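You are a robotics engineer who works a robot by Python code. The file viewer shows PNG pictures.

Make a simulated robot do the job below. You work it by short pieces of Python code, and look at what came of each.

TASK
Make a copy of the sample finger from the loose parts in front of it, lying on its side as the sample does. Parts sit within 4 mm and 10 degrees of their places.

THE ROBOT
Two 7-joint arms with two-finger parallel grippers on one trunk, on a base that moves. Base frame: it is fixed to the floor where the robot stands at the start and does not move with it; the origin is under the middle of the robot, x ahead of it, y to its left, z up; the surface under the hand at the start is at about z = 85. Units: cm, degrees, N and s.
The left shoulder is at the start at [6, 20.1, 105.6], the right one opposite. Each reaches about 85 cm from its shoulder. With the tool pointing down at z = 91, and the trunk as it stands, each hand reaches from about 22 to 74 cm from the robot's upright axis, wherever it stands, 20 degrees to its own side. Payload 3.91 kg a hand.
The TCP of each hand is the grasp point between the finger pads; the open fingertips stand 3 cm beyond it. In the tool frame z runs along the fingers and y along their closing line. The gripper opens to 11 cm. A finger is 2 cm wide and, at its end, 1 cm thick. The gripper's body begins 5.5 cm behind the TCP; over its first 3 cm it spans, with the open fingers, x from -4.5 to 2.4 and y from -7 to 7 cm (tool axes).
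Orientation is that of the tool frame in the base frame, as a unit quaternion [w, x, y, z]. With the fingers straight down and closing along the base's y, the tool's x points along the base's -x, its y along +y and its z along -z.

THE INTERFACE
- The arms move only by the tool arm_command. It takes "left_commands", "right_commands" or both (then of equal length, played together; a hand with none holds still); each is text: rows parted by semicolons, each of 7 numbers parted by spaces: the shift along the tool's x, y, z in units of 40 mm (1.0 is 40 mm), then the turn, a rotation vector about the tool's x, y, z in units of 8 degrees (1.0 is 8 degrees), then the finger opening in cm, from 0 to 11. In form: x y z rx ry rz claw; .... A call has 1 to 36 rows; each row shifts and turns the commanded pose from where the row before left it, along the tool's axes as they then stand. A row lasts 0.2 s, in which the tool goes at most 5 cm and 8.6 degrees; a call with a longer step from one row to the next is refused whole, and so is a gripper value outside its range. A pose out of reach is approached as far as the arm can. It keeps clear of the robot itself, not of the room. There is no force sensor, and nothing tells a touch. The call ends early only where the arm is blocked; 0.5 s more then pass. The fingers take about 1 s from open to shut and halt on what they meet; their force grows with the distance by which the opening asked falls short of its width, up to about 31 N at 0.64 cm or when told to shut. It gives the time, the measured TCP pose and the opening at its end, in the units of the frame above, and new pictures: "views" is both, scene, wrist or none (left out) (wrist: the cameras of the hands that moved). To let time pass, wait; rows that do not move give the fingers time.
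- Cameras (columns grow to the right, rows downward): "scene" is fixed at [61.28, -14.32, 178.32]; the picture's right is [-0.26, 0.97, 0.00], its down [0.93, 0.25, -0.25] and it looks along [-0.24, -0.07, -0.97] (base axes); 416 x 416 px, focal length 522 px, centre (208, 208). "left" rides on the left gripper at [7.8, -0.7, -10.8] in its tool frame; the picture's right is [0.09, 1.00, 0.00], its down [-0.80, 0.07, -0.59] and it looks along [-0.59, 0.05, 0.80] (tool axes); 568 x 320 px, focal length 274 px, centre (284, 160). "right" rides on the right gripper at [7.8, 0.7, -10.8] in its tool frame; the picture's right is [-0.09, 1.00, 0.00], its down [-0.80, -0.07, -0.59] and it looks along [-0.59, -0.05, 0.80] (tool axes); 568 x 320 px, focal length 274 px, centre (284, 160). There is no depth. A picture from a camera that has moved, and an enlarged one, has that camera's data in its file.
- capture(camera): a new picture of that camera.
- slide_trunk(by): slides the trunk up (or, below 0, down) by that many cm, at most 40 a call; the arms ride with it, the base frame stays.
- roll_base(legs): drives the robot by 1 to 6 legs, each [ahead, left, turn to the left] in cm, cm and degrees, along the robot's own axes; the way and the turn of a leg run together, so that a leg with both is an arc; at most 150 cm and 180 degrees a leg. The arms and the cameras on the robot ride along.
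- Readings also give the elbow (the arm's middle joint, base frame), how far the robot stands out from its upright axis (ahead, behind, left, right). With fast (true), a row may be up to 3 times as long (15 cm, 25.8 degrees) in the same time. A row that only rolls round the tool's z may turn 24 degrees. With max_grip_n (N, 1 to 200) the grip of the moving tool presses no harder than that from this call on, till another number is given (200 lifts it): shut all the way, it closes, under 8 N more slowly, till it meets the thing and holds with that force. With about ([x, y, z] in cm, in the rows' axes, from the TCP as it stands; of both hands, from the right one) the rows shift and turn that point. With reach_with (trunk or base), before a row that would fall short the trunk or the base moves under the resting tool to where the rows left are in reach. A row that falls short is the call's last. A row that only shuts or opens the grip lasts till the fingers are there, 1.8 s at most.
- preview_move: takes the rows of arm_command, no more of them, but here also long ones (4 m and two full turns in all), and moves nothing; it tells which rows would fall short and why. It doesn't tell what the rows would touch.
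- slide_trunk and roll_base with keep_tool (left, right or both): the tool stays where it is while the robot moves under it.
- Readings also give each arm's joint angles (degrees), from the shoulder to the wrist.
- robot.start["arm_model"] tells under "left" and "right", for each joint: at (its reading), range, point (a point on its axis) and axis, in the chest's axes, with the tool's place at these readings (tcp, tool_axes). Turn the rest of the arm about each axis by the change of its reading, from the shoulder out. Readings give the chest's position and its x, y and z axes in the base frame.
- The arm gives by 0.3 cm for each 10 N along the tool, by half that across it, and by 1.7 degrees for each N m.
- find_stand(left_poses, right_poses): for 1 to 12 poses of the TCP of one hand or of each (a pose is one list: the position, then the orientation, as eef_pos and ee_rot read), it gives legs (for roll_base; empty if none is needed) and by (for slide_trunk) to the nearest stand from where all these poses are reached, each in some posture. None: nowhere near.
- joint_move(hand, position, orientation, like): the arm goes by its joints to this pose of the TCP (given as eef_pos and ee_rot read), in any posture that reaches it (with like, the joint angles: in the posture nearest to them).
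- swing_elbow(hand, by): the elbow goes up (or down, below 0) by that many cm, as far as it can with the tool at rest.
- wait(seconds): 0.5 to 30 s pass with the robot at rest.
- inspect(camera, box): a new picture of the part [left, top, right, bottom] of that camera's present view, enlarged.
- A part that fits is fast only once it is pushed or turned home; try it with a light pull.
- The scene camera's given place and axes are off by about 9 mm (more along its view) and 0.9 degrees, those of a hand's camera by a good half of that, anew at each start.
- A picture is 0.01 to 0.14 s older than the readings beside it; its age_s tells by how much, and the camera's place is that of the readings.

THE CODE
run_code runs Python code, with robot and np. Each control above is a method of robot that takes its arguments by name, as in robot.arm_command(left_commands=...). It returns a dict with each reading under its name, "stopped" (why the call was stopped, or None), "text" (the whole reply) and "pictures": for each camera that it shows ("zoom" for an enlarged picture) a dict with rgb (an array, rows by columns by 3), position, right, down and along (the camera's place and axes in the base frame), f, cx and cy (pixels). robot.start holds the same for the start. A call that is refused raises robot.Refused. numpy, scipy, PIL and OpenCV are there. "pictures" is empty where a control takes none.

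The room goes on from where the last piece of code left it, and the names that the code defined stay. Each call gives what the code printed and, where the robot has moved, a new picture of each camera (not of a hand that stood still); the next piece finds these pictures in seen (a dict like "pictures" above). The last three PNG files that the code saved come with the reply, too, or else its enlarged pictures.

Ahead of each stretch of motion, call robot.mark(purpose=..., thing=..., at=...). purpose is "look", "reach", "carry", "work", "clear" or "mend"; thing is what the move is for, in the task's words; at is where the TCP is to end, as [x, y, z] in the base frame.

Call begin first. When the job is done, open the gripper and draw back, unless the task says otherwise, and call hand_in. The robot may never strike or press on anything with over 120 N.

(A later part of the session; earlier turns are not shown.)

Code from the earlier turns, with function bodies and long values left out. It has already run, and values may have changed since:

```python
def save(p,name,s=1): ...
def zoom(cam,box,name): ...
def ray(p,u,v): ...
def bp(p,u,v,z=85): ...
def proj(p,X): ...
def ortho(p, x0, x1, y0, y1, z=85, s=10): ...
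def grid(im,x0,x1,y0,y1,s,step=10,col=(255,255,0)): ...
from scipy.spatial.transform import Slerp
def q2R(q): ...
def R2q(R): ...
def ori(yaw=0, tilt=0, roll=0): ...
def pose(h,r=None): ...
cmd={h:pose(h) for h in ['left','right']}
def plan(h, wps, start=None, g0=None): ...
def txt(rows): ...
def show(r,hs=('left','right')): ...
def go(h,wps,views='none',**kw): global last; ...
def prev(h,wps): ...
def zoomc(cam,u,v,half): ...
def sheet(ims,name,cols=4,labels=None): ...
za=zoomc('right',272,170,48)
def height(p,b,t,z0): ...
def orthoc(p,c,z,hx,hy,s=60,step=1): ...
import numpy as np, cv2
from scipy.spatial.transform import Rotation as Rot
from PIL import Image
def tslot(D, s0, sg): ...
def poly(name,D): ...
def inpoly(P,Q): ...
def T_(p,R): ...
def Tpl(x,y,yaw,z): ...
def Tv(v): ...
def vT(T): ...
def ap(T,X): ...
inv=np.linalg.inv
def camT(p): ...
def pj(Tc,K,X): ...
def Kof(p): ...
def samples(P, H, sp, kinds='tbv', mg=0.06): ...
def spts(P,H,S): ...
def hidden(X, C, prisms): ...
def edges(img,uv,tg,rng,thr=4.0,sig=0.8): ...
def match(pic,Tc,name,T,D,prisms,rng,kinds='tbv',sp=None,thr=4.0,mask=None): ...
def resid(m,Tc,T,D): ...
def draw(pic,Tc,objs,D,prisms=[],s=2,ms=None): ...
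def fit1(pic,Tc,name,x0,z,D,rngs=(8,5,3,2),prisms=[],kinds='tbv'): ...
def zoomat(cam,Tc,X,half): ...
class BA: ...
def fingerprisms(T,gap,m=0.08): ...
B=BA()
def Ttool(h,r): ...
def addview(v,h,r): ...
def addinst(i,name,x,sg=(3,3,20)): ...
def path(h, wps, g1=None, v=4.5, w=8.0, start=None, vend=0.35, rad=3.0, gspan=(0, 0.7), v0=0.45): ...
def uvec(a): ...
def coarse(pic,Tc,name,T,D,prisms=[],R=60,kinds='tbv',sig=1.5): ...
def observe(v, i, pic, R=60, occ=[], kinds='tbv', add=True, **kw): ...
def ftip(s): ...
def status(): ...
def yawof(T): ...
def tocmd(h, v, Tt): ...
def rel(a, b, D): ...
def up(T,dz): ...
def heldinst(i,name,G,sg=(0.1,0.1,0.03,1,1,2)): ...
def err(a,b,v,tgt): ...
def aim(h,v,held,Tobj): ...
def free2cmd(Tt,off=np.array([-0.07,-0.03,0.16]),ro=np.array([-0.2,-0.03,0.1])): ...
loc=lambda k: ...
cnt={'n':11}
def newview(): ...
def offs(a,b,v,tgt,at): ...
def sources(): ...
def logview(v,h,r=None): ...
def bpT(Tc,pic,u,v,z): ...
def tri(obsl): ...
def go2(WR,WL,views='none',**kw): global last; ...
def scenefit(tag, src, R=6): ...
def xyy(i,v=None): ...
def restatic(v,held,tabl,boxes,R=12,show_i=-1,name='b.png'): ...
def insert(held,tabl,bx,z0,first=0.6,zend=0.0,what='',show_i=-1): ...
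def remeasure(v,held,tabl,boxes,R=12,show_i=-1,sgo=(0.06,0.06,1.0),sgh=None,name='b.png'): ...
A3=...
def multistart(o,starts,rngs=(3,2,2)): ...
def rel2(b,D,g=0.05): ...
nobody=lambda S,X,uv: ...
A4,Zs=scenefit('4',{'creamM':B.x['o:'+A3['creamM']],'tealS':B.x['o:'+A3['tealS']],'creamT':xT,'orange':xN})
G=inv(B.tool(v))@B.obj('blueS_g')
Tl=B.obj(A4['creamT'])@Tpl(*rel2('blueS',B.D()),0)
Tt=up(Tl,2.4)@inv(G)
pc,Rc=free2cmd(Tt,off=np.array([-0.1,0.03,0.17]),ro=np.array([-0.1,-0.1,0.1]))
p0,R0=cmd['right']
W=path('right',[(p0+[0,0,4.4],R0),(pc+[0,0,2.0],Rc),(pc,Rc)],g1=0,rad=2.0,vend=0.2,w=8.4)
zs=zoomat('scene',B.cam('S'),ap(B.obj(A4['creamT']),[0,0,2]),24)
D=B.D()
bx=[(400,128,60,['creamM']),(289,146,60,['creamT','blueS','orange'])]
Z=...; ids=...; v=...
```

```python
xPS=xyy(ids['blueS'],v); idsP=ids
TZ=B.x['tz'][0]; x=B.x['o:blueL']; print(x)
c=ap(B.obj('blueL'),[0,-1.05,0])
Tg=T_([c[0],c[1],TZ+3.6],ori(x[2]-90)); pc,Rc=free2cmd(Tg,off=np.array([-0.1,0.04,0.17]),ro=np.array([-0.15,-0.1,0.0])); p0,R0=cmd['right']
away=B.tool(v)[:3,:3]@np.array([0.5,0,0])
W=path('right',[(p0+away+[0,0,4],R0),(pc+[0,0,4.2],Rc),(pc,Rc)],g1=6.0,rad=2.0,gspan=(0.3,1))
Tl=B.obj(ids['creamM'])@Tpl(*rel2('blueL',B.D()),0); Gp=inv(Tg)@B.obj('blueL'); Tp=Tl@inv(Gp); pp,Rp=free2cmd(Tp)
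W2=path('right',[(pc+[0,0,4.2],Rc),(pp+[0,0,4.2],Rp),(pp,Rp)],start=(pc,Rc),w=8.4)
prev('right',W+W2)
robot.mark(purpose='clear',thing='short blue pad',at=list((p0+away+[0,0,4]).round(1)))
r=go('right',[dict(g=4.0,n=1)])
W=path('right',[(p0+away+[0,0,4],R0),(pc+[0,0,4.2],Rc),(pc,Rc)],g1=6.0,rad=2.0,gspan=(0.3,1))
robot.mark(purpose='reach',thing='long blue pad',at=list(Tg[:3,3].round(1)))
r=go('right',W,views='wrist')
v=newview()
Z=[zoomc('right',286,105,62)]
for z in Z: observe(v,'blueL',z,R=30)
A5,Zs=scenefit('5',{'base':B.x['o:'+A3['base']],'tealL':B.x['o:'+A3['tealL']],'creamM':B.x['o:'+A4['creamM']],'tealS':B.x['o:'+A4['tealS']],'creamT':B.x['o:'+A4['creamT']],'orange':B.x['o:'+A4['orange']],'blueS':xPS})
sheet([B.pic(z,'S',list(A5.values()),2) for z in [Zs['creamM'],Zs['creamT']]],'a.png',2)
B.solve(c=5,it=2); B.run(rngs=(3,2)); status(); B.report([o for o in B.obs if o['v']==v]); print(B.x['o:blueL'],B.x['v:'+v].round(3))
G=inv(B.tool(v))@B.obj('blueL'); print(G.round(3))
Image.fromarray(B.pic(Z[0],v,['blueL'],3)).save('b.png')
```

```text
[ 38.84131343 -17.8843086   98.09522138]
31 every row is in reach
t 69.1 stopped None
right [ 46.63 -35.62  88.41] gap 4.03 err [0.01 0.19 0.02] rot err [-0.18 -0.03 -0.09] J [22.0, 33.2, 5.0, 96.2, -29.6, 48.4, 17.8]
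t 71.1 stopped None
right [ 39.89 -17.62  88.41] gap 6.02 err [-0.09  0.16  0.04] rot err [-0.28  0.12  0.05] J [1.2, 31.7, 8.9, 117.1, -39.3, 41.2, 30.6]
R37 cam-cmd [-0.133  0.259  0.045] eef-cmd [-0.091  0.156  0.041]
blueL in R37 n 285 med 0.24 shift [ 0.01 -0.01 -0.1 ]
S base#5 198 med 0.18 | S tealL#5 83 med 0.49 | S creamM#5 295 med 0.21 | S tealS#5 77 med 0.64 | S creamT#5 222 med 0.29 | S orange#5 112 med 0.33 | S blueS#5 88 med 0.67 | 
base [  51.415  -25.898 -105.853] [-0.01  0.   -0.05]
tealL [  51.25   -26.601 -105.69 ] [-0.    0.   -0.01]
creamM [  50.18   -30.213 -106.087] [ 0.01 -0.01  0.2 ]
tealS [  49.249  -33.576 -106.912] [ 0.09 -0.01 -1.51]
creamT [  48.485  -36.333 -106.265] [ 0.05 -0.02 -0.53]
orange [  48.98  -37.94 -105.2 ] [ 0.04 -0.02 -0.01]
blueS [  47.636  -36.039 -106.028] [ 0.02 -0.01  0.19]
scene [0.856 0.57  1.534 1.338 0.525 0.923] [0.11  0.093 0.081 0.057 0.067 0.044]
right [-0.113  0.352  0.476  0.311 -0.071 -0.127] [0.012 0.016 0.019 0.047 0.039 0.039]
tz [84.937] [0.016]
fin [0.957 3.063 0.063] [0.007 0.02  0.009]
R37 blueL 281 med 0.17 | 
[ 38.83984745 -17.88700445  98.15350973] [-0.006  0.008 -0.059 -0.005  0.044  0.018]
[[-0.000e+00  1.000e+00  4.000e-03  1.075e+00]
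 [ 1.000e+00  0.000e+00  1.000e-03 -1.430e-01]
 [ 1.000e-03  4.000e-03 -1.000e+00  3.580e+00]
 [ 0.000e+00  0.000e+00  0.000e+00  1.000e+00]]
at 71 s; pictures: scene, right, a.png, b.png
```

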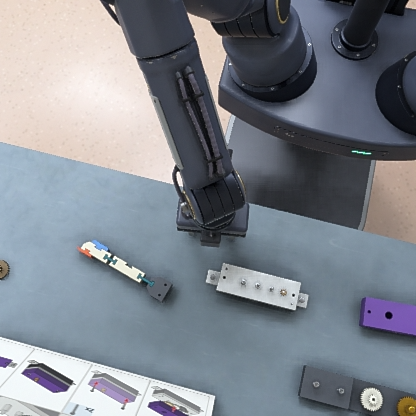

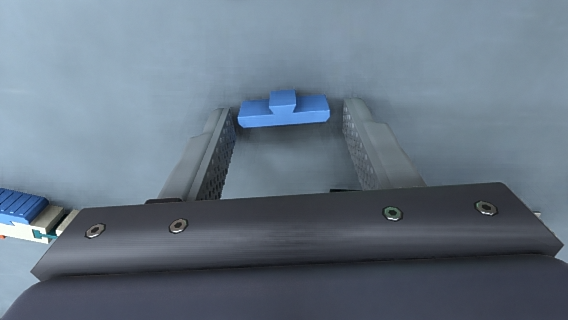

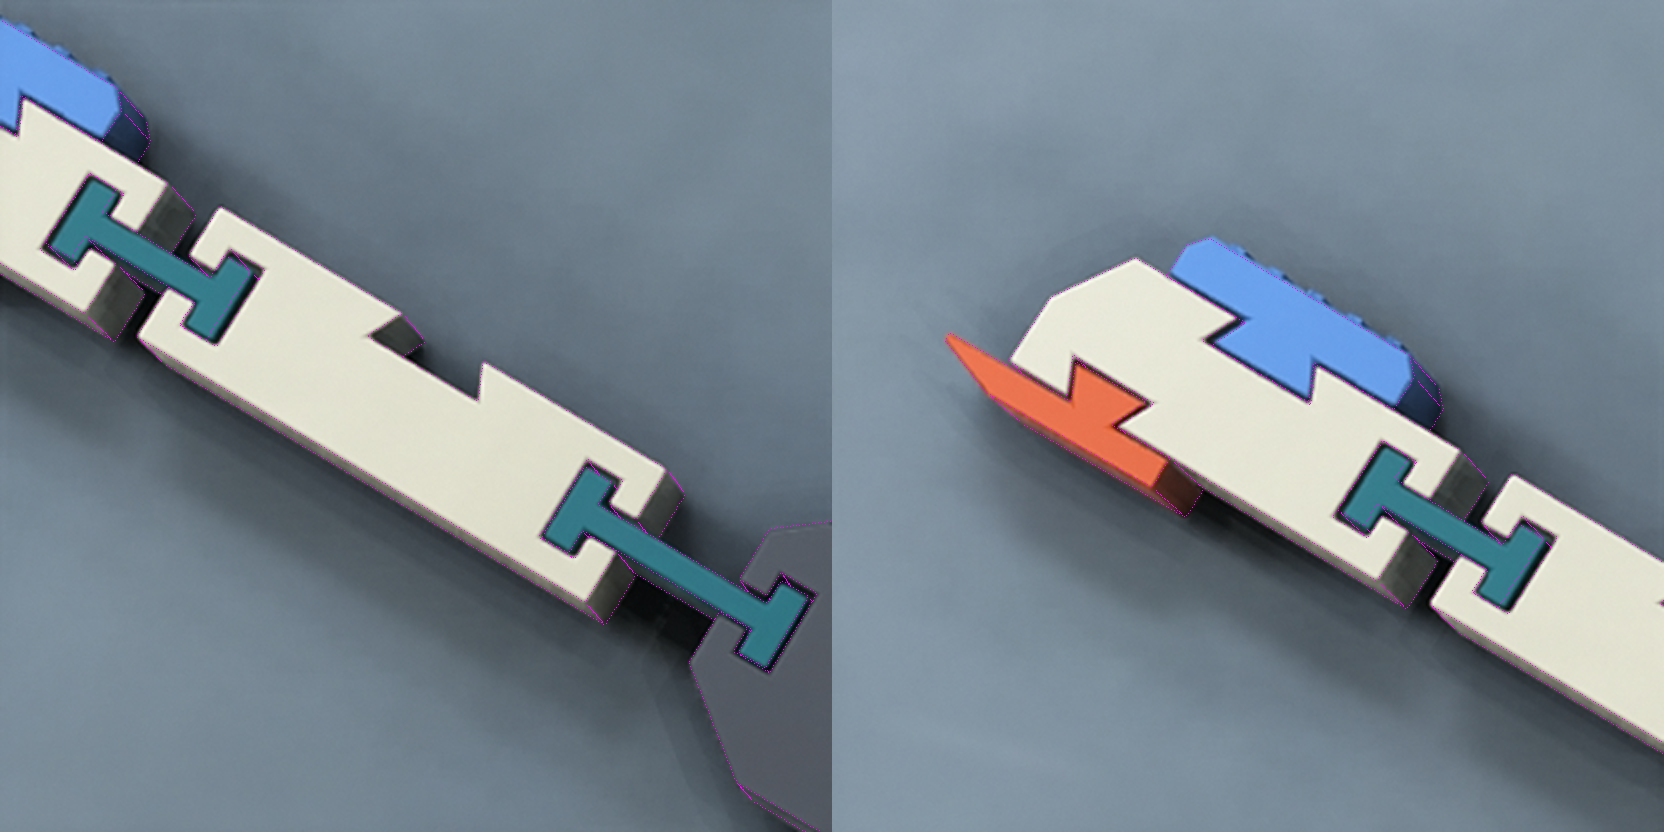

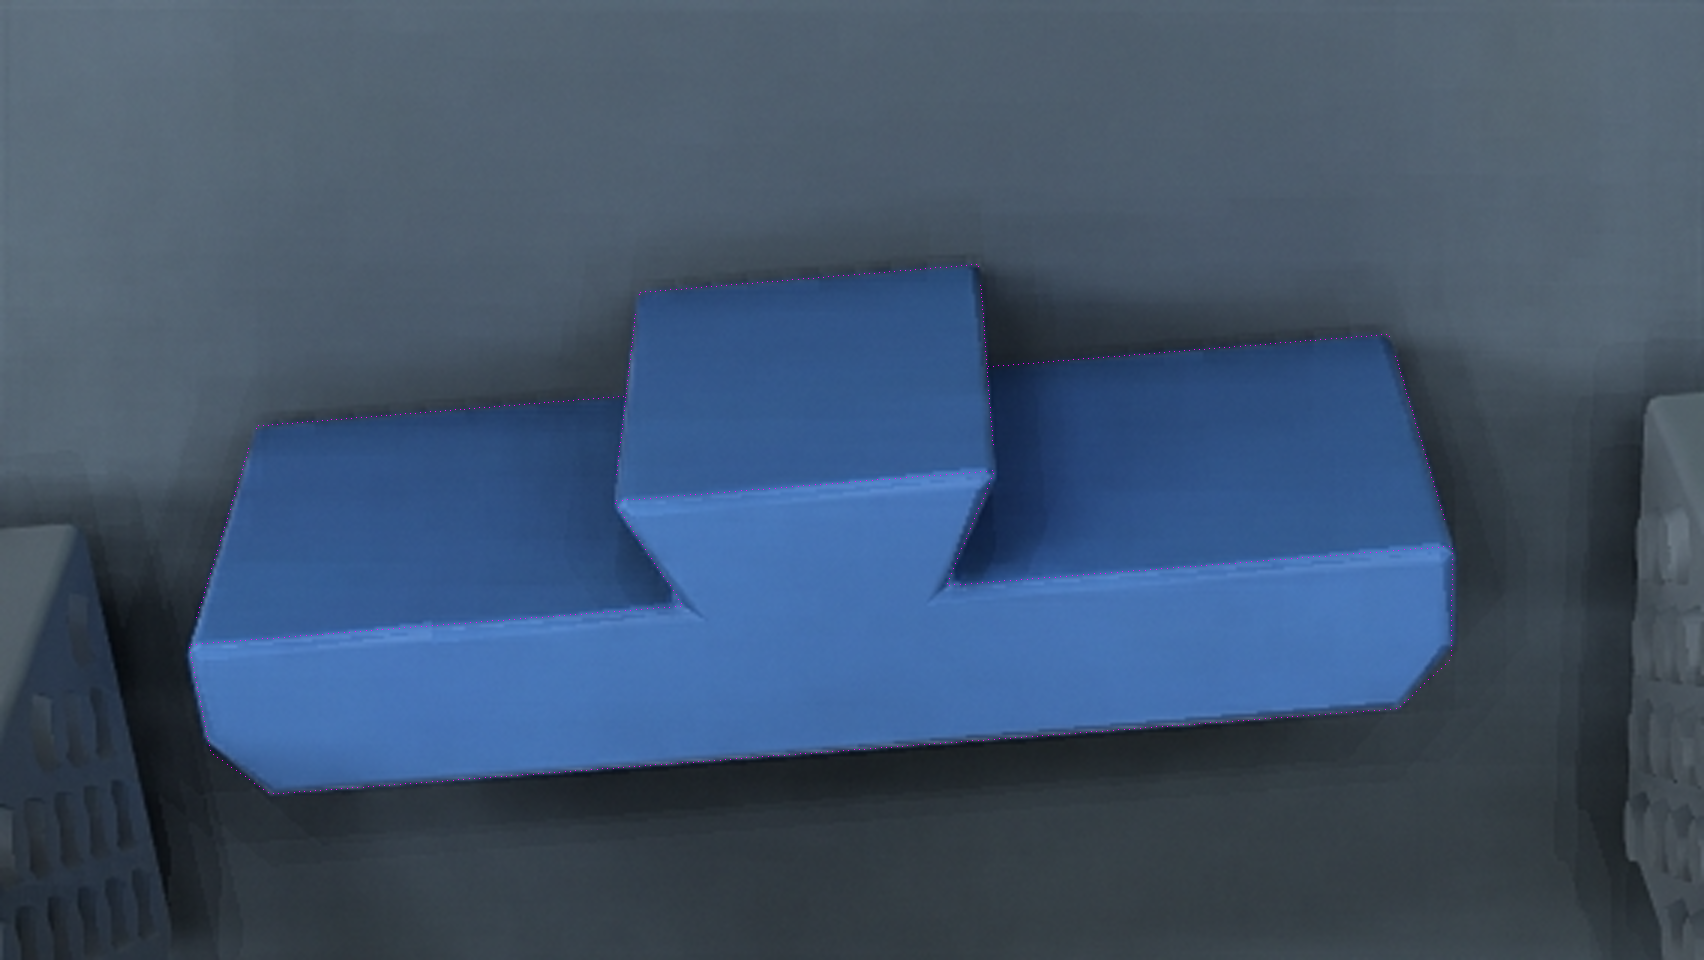

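```python
pc=cmd['right'][0]+B.tool(v)[:3,:3]@np.array([0.02,-0.13,0])
r=go('right',[dict(p=pc,n=1),dict(g=0,n=1)],views='wrist',max_grip_n=10)
v=newview()
Z=[zoomc('right',286,105,62)]
addinst('blueL_g','blueL',B.x['o:blueL'],(0.1,0.1,4))
o=observe(v,'blueL_g',Z[0],R=20); B.solve([o],loc,c=3); B.run([o],rngs=(3,2),free=loc); B.report([o]); print(B.x['v:'+v].round(3),B.x['o:blueL_g']-B.x['o:blueL'])
G=inv(B.tool(v))@B.obj('blueL_g'); print(G.round(3))
Image.fromarray(B.pic(Z[0],v,['blueL_g'],2)).save('a.png')
assert 4.4<r['right_finger_gap']<4.7 and 0.98<G[0,3]<1.2 and abs(G[0,0])<0.03
Tl=B.obj(A5['creamM'])@Tpl(*rel2('blueL',B.D()),0)
Tt=up(Tl,2.4)@inv(G); pc,Rc=free2cmd(Tt,off=np.array([-0.1,0.05,0.15]),ro=np.array([-0.05,0.0,0.0])); p0,R0=cmd['right']
W=path('right',[(p0+[0,0,4.4],R0),(pc+[0,0,2.0],Rc),(pc,Rc)],g1=0,rad=2.0,vend=0.2,w=8.4)
prev('right',W)
robot.mark(purpose='carry',thing='long blue pad',at=list((Tt[:3,3]-[0,0,2.4]).round(1)))
r=go('right',W,views='wrist')
v=newview()
heldinst('blueL_h','blueL',G,sg=(0.05,0.05,0.03,1,1,1))
Z=[zoomc('right',286,100,80)]
Image.fromarray(B.pic(Z[0],v,['blueL_h']+list(A5.values()),3)).save('b.png')
```

```text
t 73.0 stopped None
right [ 39.85 -17.78  88.54] gap 4.55 err [-0.13  0.13  0.17] rot err [-0.17  0.13  0.05] J [1.6, 31.5, 8.9, 117.1, -39.2, 41.1, 30.0]
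R38 cam-cmd [-0.041  0.195  0.093] eef-cmd [-0.129  0.128  0.171]
blueL_g in R38 n 254 med 0.21 shift [ 0.06 -0.04  0.02]
R38 blueL_g 253 med 0.18 | 
[ 0.011  0.009  0.021 -0.003  0.034  0.001] [ 0.04875758 -0.03022945  0.13123661]
[[ 1.000e-03  1.000e+00  3.000e-03  1.037e+00]
 [ 1.000e+00 -1.000e-03  2.000e-03 -1.000e-02]
 [ 2.000e-03  3.000e-03 -1.000e+00  3.545e+00]
 [ 0.000e+00  0.000e+00  0.000e+00  1.000e+00]]
23 every row is in reach
t 78.0 stopped None
right [ 48.36 -29.66  90.76] gap 4.55 err [-0.01  0.05  0.03] rot err [-0.04 -0.22  0.05] J [36.4, 38.5, 38.7, 96.3, -50.9, 61.5, -139.3]
R39 cam-cmd [-0.103 -0.021 -0.026] eef-cmd [-0.008  0.052  0.031]
at 78 s; pictures: scene, right, a.png, b.png
```

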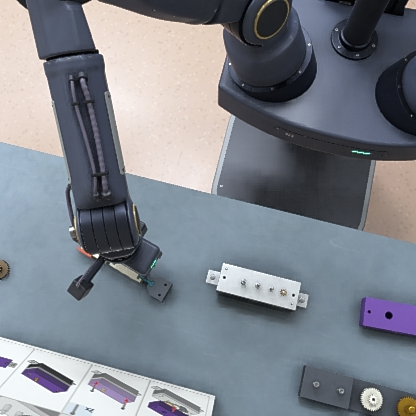

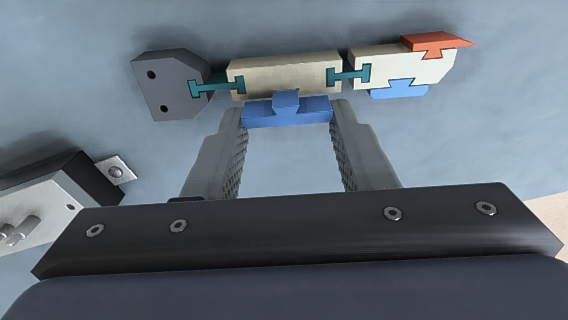

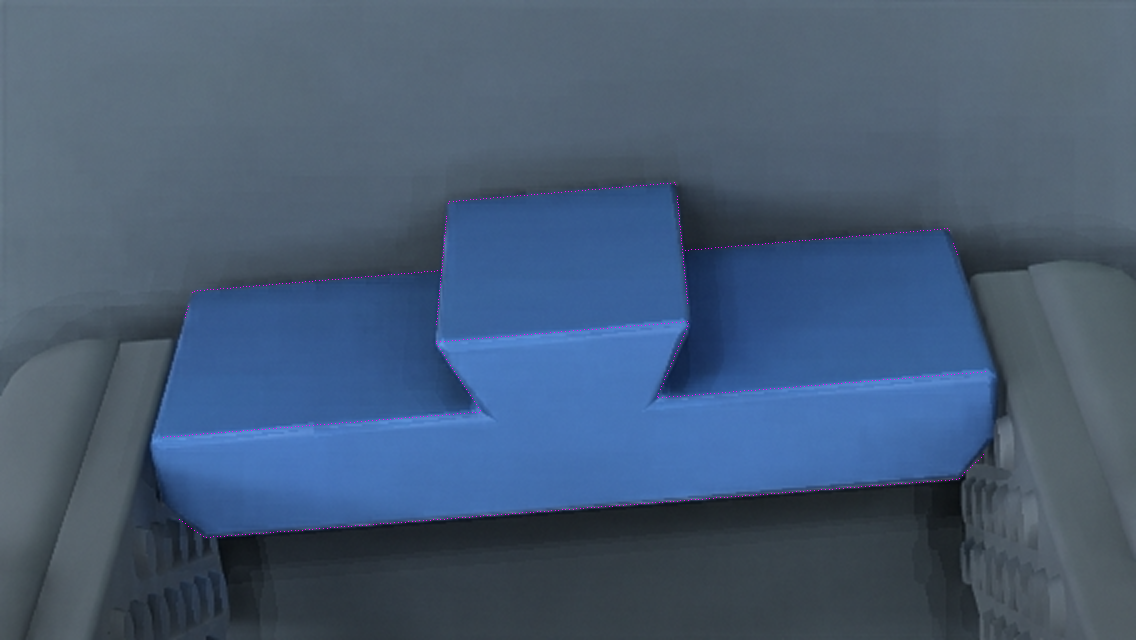

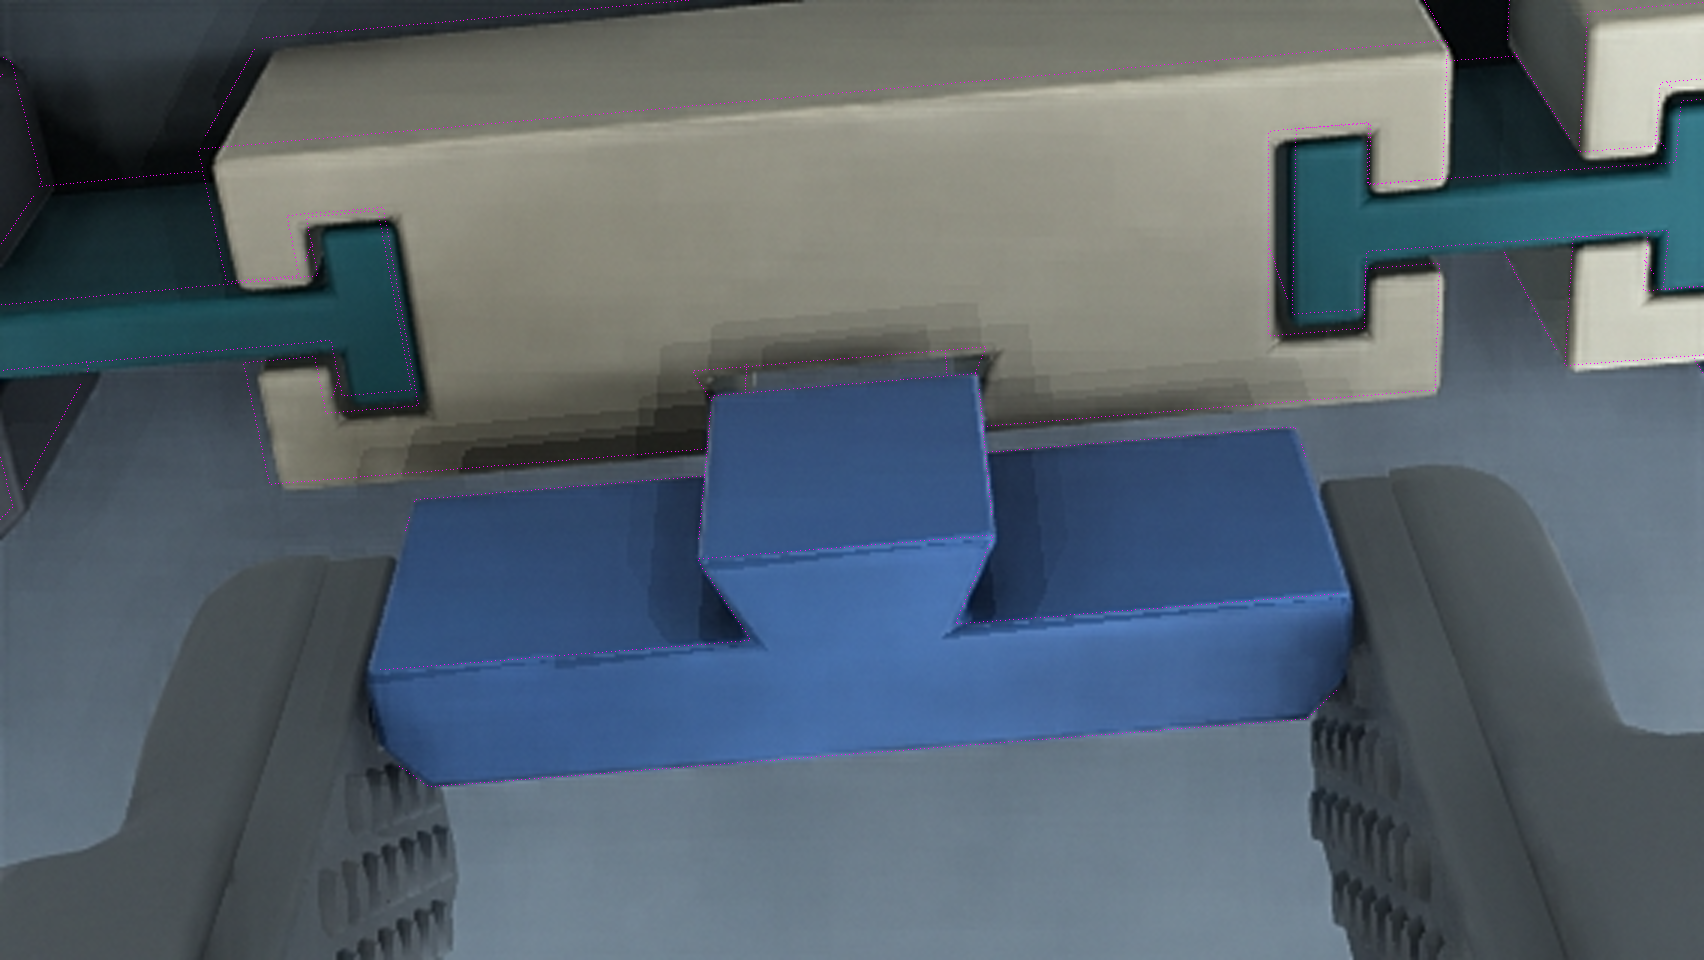

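```python
bx=[(286,80,70,['creamM']),(286,105,62,['blueL']),(408,66,76,['creamT']),(172,85,70,['base']),(285,92,48,['creamM','blueL'])]
Z=restatic(v,'blueL_h',list(A5.values()),bx,R=14,show_i=-1)
B.run(rngs=(2,2)); status(); print(B.x['v:'+v].round(3),B.sd('v:'+v).round(3),B.x['o:blueL_h'].round(3))
d=offs(A5['creamM'],'blueL_h',v,rel2('blueL',B.D()),np.array([0,0.22,0]))
```

```text
creamM#5 in R39 n 413 med 0.32 shift [-0.1  -0.01 -0.12]
blueL_h in R39 n 254 med 0.21 shift [ 0.   -0.01  0.01]
creamT#5 in R39 n 236 med 0.32 shift [-0.12 -0.04 -0.17]
base#5 in R39 n 301 med 0.29 shift [-0.07 -0.03 -0.05]
creamM#5 in R39 n 172 med 0.52 shift [-0.1  -0.01 -0.13]
blueL_h in R39 n 182 med 0.25 shift [ 0.01 -0.01  0.03]
R39 creamM#5 429 med 0.37 | R39 blueL_h 251 med 0.16 | R39 creamT#5 298 med 0.43 | R39 base#5 312 med 0.43 | R39 creamM#5 179 med 0.66 | R39 blueL_h 177 med 0.21 | 
R39 [ 0.089 -0.047 -0.104 -0.13  -0.039 -0.01 ] [ 0.001  0.006  0.019 -0.104  0.172 -0.05 ]
scene [0.853 0.583 1.536 1.349 0.528 0.928] [0.108 0.092 0.081 0.056 0.066 0.044]
right [-0.114  0.343  0.479  0.289 -0.07  -0.123] [0.011 0.015 0.019 0.044 0.038 0.038]
tz [84.933] [0.015]
fin [0.957 3.069 0.063] [0.007 0.019 0.008]
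[ 0.081 -0.044 -0.101 -0.12  -0.042 -0.004] [0.016 0.015 0.013 0.057 0.06  0.042] [ 0.001  0.005  0.009 -0.098  0.176 -0.054]
offset s,t,z [-0.012  0.148  2.409] rot [-0.03  0.07  0.03]
at the joint [-0.012  0.148  2.409]
at 78 s; pictures: b.png
```

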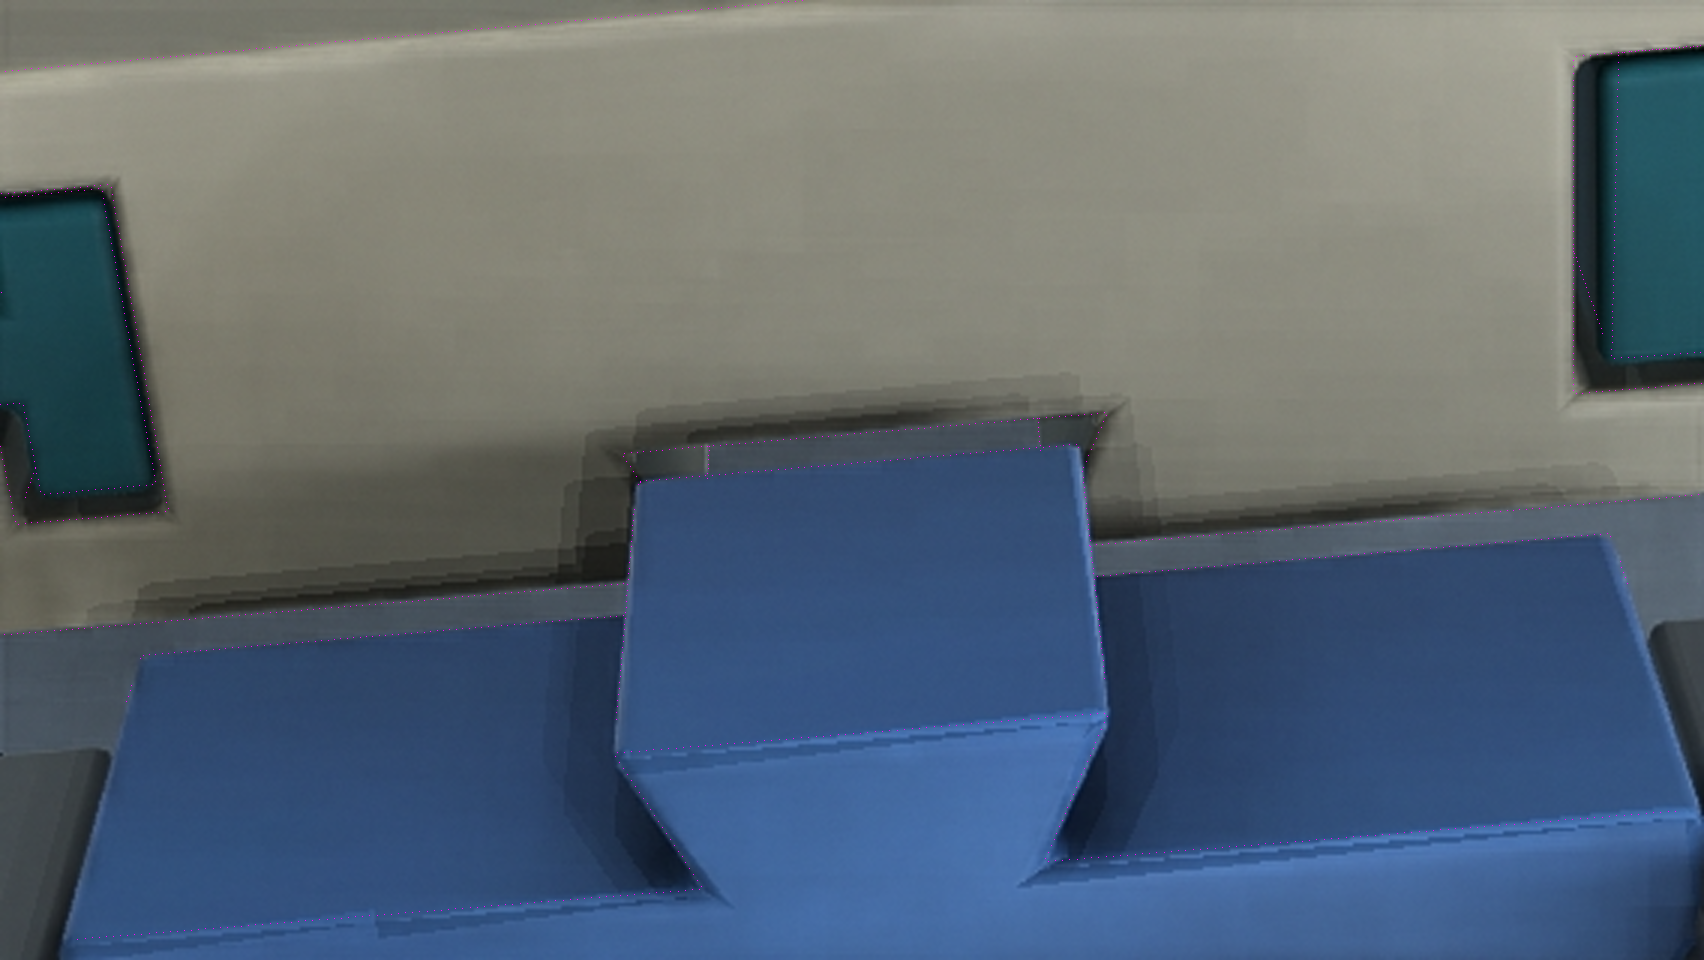

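```python
Tl=B.obj(A5['creamM'])
pc=cmd['right'][0]+Tl[:3,:3]@np.array([0.012,-0.135,-0.25])
r=go('right',[dict(p=pc,n=2)],views='wrist')
v=newview()
Z=restatic(v,'blueL_h',list(A5.values()),bx,R=14,show_i=-1)
B.run(rngs=(2,)); print(B.x['v:'+v].round(3),B.x['o:blueL_h'].round(3))
d=offs(A5['creamM'],'blueL_h',v,rel2('blueL',B.D()),np.array([0,0.22,0]))
```

```text
t 78.8 stopped None
right [ 48.12 -29.6   90.62] gap 4.55 err [-0.12  0.09  0.14] rot err [-0.04 -0.22  0.05] J [36.5, 38.4, 38.6, 96.7, -51.0, 61.1, -139.1]
R40 cam-cmd [-0.005 -0.024  0.252] eef-cmd [-0.115  0.087  0.141]
creamM#5 in R40 n 417 med 0.34 shift [-0.05  0.   -0.05]
blueL_h in R40 n 254 med 0.15 shift [ 0. -0.  0.]
creamT#5 in R40 n 257 med 0.32 shift [-0.06 -0.01 -0.08]
base#5 in R40 n 313 med 0.34 shift [-0.05 -0.01  0.  ]
creamM#5 in R40 n 157 med 0.29 shift [-0.05  0.   -0.04]
blueL_h in R40 n 185 med 0.16 shift [ 0.01 -0.    0.02]
R40 creamM#5 436 med 0.34 | R40 blueL_h 251 med 0.14 | R40 creamT#5 298 med 0.33 | R40 base#5 319 med 0.37 | R40 creamM#5 165 med 0.46 | R40 blueL_h 179 med 0.17 | 
R40 [ 0.051 -0.02  -0.035 -0.108 -0.052  0.032] [ 0.     0.006  0.013 -0.108  0.183 -0.059]
[ 0.048 -0.019 -0.036 -0.091 -0.05   0.032] [-0.     0.006  0.009 -0.122  0.172 -0.06 ]
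offset s,t,z [0.011 0.024 2.267] rot [ 0.03  0.07 -0.03]
at the joint [0.011 0.024 2.267]
at 79 s; pictures: scene, b.png
```

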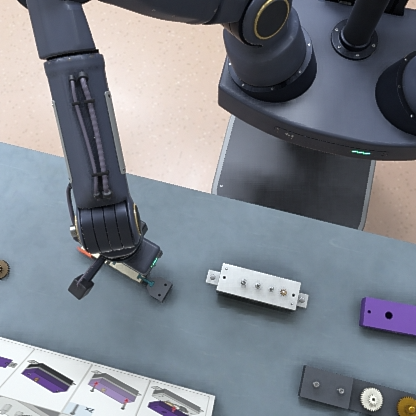

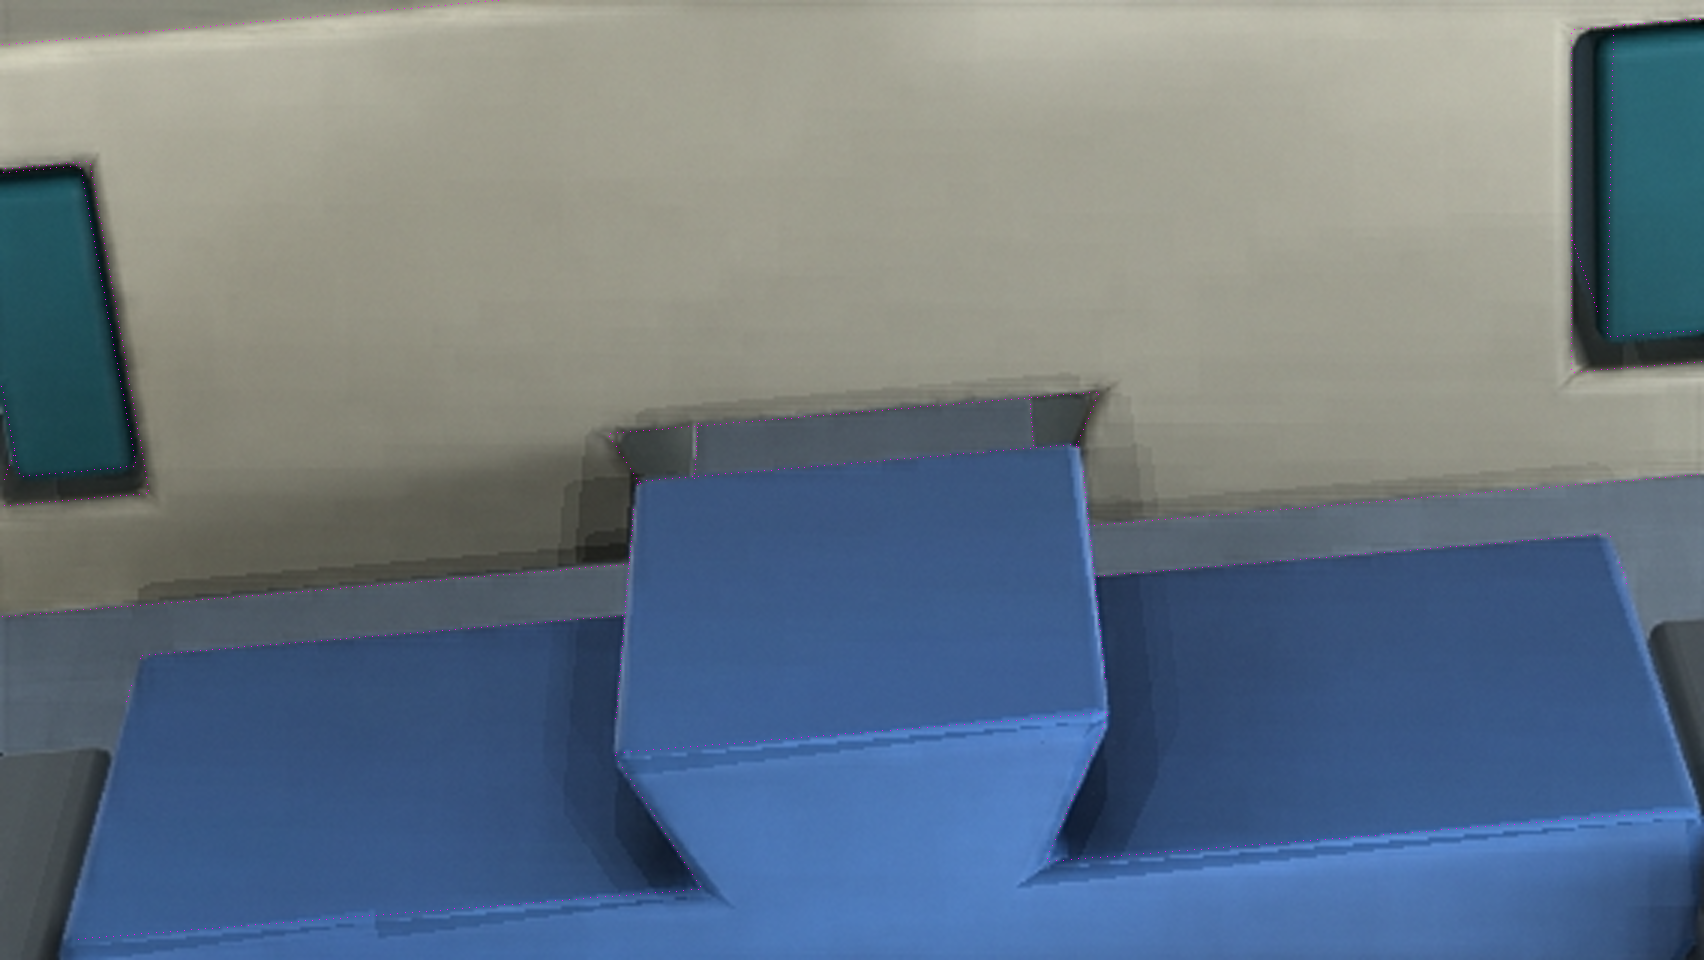

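```python
def insert(held,tabl,bx,z0,first=0.6,zend=0.0,what='',show_i=-1,side=np.zeros(3)):
    pc,Rc=cmd['right']; pc=pc+side
    robot.mark(purpose='work',thing=what,at=list((B.tool('R%d'%cnt['n'])[:3,3]-[0,0,z0-zend]).round(1)))
    r=go('right',[dict(p=pc-[0,0,0.12],n=1),dict(p=pc-[0,0,first],n=2)],views='wrist'); v=newview()
    ids,Z=remeasure(v,held,tabl,bx,sgh=(0.05,0.05,0.05,1,2,2),show_i=show_i,name='a.png')
    h=ids[B.inst[held]['name']]; x=B.x['o:'+h]; print('shift in hand',x.round(3))
    d=offs(ids['creamM'],h,v,rel2('blueL',B.D()),np.array([0,0.22,0]))
    if np.abs(x[:3]).max()>0.04 or np.abs(x[3:5]).max()>1.0 or d[2]>z0-first+0.18:
        print('STOP: part moved in the hand or did not enter'); return ids,Z,v
    W=[dict(p=pc-[0,0,z0-zend-0.35],n=3),dict(p=pc-[0,0,z0-zend],n=2)]
    r=go('right',W,views='wrist'); v=newview()
    ids,Z=remeasure(v,h,[j for j in ids.values() if j!=h],bx,sgh=(0.05,0.05,0.05,1,2,2),show_i=show_i,R=16)
    return ids,Z,v
bx=[(286,88,76,['creamM']),(286,105,62,['blueL']),(415,75,80,['creamT']),(286,100,76,[])]
ids,Z,v=insert('blueL_h',[A5['creamM'],A5['creamT'],A5['tealS'],A5['tealL']],bx,2.267,first=0.72,what='long blue pad into the middle bone',side=Tl[:3,:3]@np.array([0,-0.02,0]))
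d=offs(ids['creamM'],ids['blueL'],v,rel2('blueL',B.D()),np.array([0,0.22,0]))
```

```text
t 79.7 stopped None
right [ 48.08 -29.56  89.92] gap 4.55 err [-0.14  0.12  0.16] rot err [-0.04 -0.22  0.05] J [36.4, 39.1, 38.1, 97.1, -51.7, 60.2, -138.5]
R41 cam-cmd [-0.141 -0.001  0.288] eef-cmd [-0.136  0.121  0.161]
R41 creamM@R41 409 med 0.22 | R41 blueL_h@R41 182 med 0.19 | R41 creamT@R41 308 med 0.26 | 
R41 [ 0.032 -0.037 -0.044 -0.015 -0.049 -0.008] {'creamM': [-0.027, -0.007, -0.097], 'creamT': [-0.032, -0.031, 0.078], 'tealS': [0.0, 0.0, 0.0], 'tealL': [0.0, 0.0, 0.0], 'blueL': [-0.001, -0.002, -0.003, -0.04, 0.056, -0.028]}
shift in hand [-0.001 -0.002 -0.003 -0.04   0.056 -0.028]
offset s,t,z [-0.013 -0.073  1.574] rot [-0.06  0.11 -0.1 ]
at the joint [-0.013 -0.073  1.573]
t 80.9 stopped None
right [ 48.05 -29.49  88.48] gap 4.55 err [-0.17  0.19  0.27] rot err [-0.04 -0.22  0.05] J [37.0, 41.1, 38.0, 97.4, -53.9, 58.9, -137.2]
R42 cam-cmd [-0.144 -0.012  0.213] eef-cmd [-0.166  0.191  0.268]
R42 creamM@R42 462 med 0.18 | R42 blueL_h@R42 155 med 0.20 | R42 creamT@R42 328 med 0.29 | 
R42 [ 0.046 -0.009 -0.049 -0.054 -0.041 -0.005] {'creamM': [-0.037, 0.001, -0.032], 'creamT': [-0.029, 0.005, 0.349], 'tealS': [0.0, 0.0, 0.0], 'tealL': [0.0, 0.0, 0.0], 'blueL': [-0.002, 0.0, -0.004, 0.151, 0.077, -0.045]}
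offset s,t,z [-0.002 -0.029  0.003] rot [ 0.12  0.24 -0.07]
at the joint [-0.002 -0.029  0.003]
at 81 s; pictures: scene, right, a.png, b.png
```

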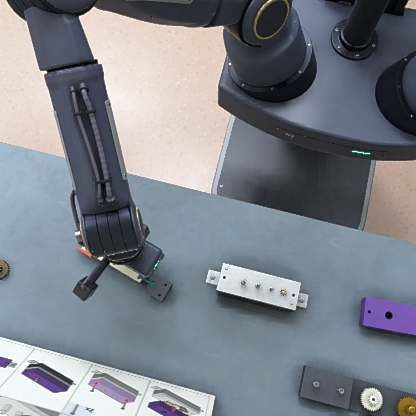

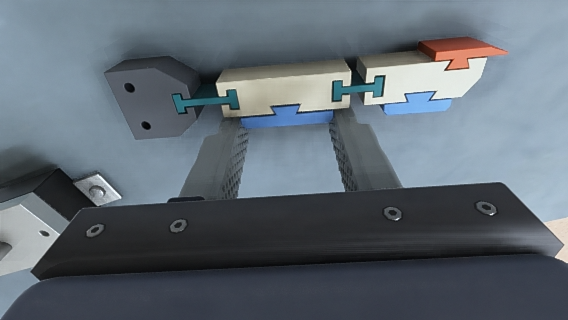

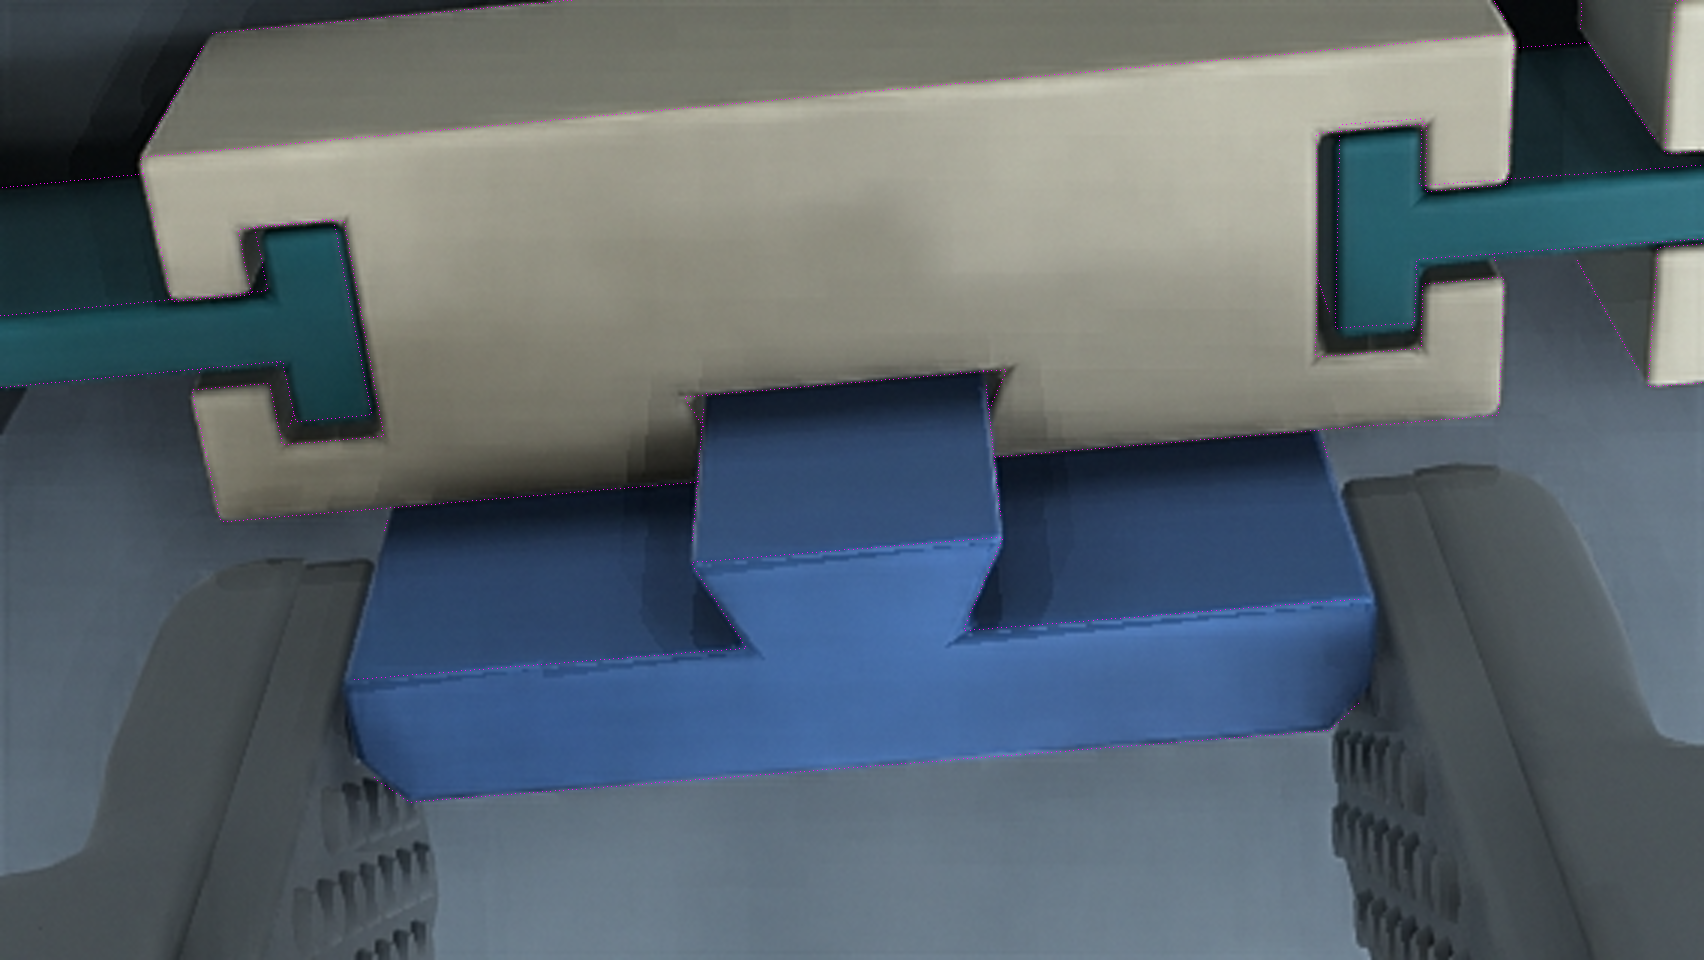

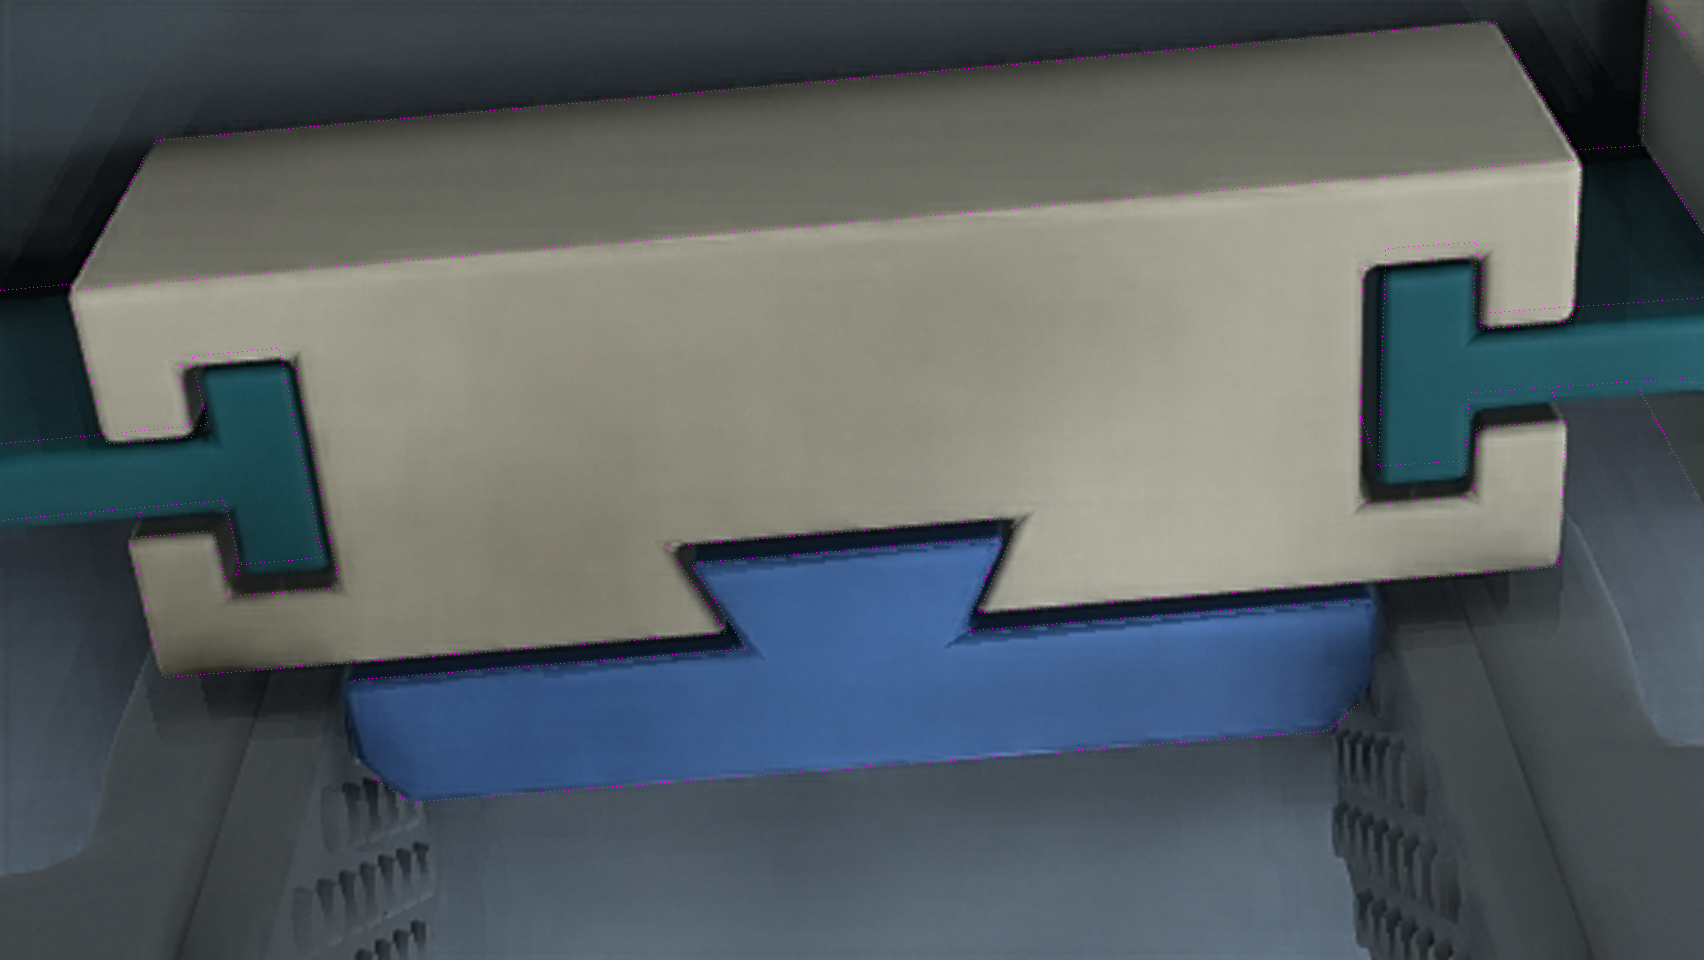

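```python
xPL=xyy(ids['blueL'],v); xM=B.x['o:'+ids['creamM']].copy(); xT=B.x['o:'+ids['creamT']].copy()
p0,R0=cmd['right']; away=Tl[:3,:3]@np.array([0,-0.6,0]); pe=np.array([39,-30,103.])
robot.mark(purpose='clear',thing='finished finger',at=list(pe))
r=go('right',[dict(g=5.4,n=1)])
W=path('right',[(p0+away+[0,0,5],R0),(pe,R0)],g1=11,rad=2.0,gspan=(0.45,1))
prev('right',W)
r=go('right',W,views='wrist')
v=newview()
A6,Zs=scenefit('6',{'base':B.x['o:'+A5['base']],'tealL':B.x['o:'+A5['tealL']],'creamM':xM,'tealS':B.x['o:'+A5['tealS']],'creamT':xT,'orange':B.x['o:'+A5['orange']],'blueS':B.x['o:'+A5['blueS']],'blueL':xPL})
D=B.D(); Tb=B.obj(A6['base']); nom={'base':np.eye(4)}
for a,b in [('base','tealL'),('tealL','creamM'),('creamM','tealS'),('tealS','creamT')]: nom[b]=nom[a]@Tpl(*rel(a,b,D),0)
for a,b in [('creamM','blueL'),('creamT','blueS'),('creamT','orange')]: nom[b]=nom[a]@Tpl(*rel2(b,D),0)
for k in nom: print(k,'nominal',nom[k][:2,3].round(2),'off (cm, deg)',vT(inv(Tb@nom[k])@B.obj(A6[k]))[[0,1,5]].round(2))
zs=zoomat('scene',B.cam('S'),ap(Tb,[5.4,0,2]),58)
def rect(pic,Tc,T,z,s=70):
    S_,T_t=np.meshgrid(np.arange(-4.5,15.5,1/s),np.arange(2.8,-2.8,-1/s)); P=ap(T,np.stack([S_,T_t,np.full_like(S_,z)],-1))
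    uv=pj(Tc,Kof(pic),P).astype(np.float32); return cv2.remap(np.asarray(pic['rgb']).astype(np.uint8),uv[...,0]-0.5,uv[...,1]-0.5,cv2.INTER_CUBIC)
im1=rect(zs,B.cam('S'),Tb,2.0); im2=rect(za,camT(za),Tpl(77.6,-72.72,-90.2,87.8),2.0)
sheet([im1,im2],'a.png',1,['copy','sample'])
save(robot.capture(camera='scene')['pictures']['scene'],'b.png',2)
```

```text
t 81.5 stopped None
right [ 48.01 -29.6   88.36] gap 5.45 err [-0.21  0.08  0.15] rot err [ 0.08 -0.23  0.05] J [37.0, 41.2, 37.9, 97.4, -53.9, 58.9, -137.3]
6 every row is in reach
t 83.3 stopped None
right [ 38.87 -29.68 103.17] gap 10.99 err [-0.13  0.32  0.17] rot err [-0.12  0.03  0.05] J [47.9, 11.2, 49.0, 107.3, -31.2, 68.7, -150.8]
R43 cam-cmd [-0.114  0.217  0.294] eef-cmd [-0.13  0.32  0.17]
S base#6 199 med 0.20 | S tealL#6 83 med 0.46 | S creamM#6 287 med 0.14 | S tealS#6 70 med 1.05 | S creamT#6 225 med 0.21 | S orange#6 110 med 0.41 | S blueS#6 89 med 0.35 | S blueL#6 115 med 0.93 | 
base [  51.406  -25.889 -105.916] [-0.01  0.01 -0.26]
tealL [  51.238  -26.565 -105.598] [-0.    0.04  0.09]
creamM [  50.157  -30.157 -106.121] [0.05 0.06 0.04]
tealS [  49.23   -33.511 -106.329] [-0.02  0.04  0.67]
creamT [  48.474  -36.295 -105.741] [0.06 0.07 0.05]
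orange [  48.963  -37.947 -105.526] [-0.01 -0.01 -0.35]
blueS [  47.62   -36.045 -105.896] [-0.01 -0.01  0.19]
blueL [  49.28   -29.917 -105.592] [0.11 0.03 0.63]
base nominal [0. 0.] off (cm, deg) [-0. -0.  0.]
tealL nominal [0.71 0.  ] off (cm, deg) [-0.02  0.02  0.32]
creamM nominal [4.52 0.  ] off (cm, deg) [-0.07 -0.03 -0.2 ]
tealS nominal [7.93 0.  ] off (cm, deg) [-0.   -0.   -0.41]
creamT nominal [10.84  0.  ] off (cm, deg) [-0.03  0.03  0.18]
blueL nominal [ 4.52 -0.94] off (cm, deg) [-0.06  0.    0.32]
blueS nominal [10.84 -0.94] off (cm, deg) [-0.04  0.09  0.02]
orange nominal [12.24  0.94] off (cm, deg) [0.02 0.01 0.39]
at 83 s; pictures: scene, right, a.png, b.png
```

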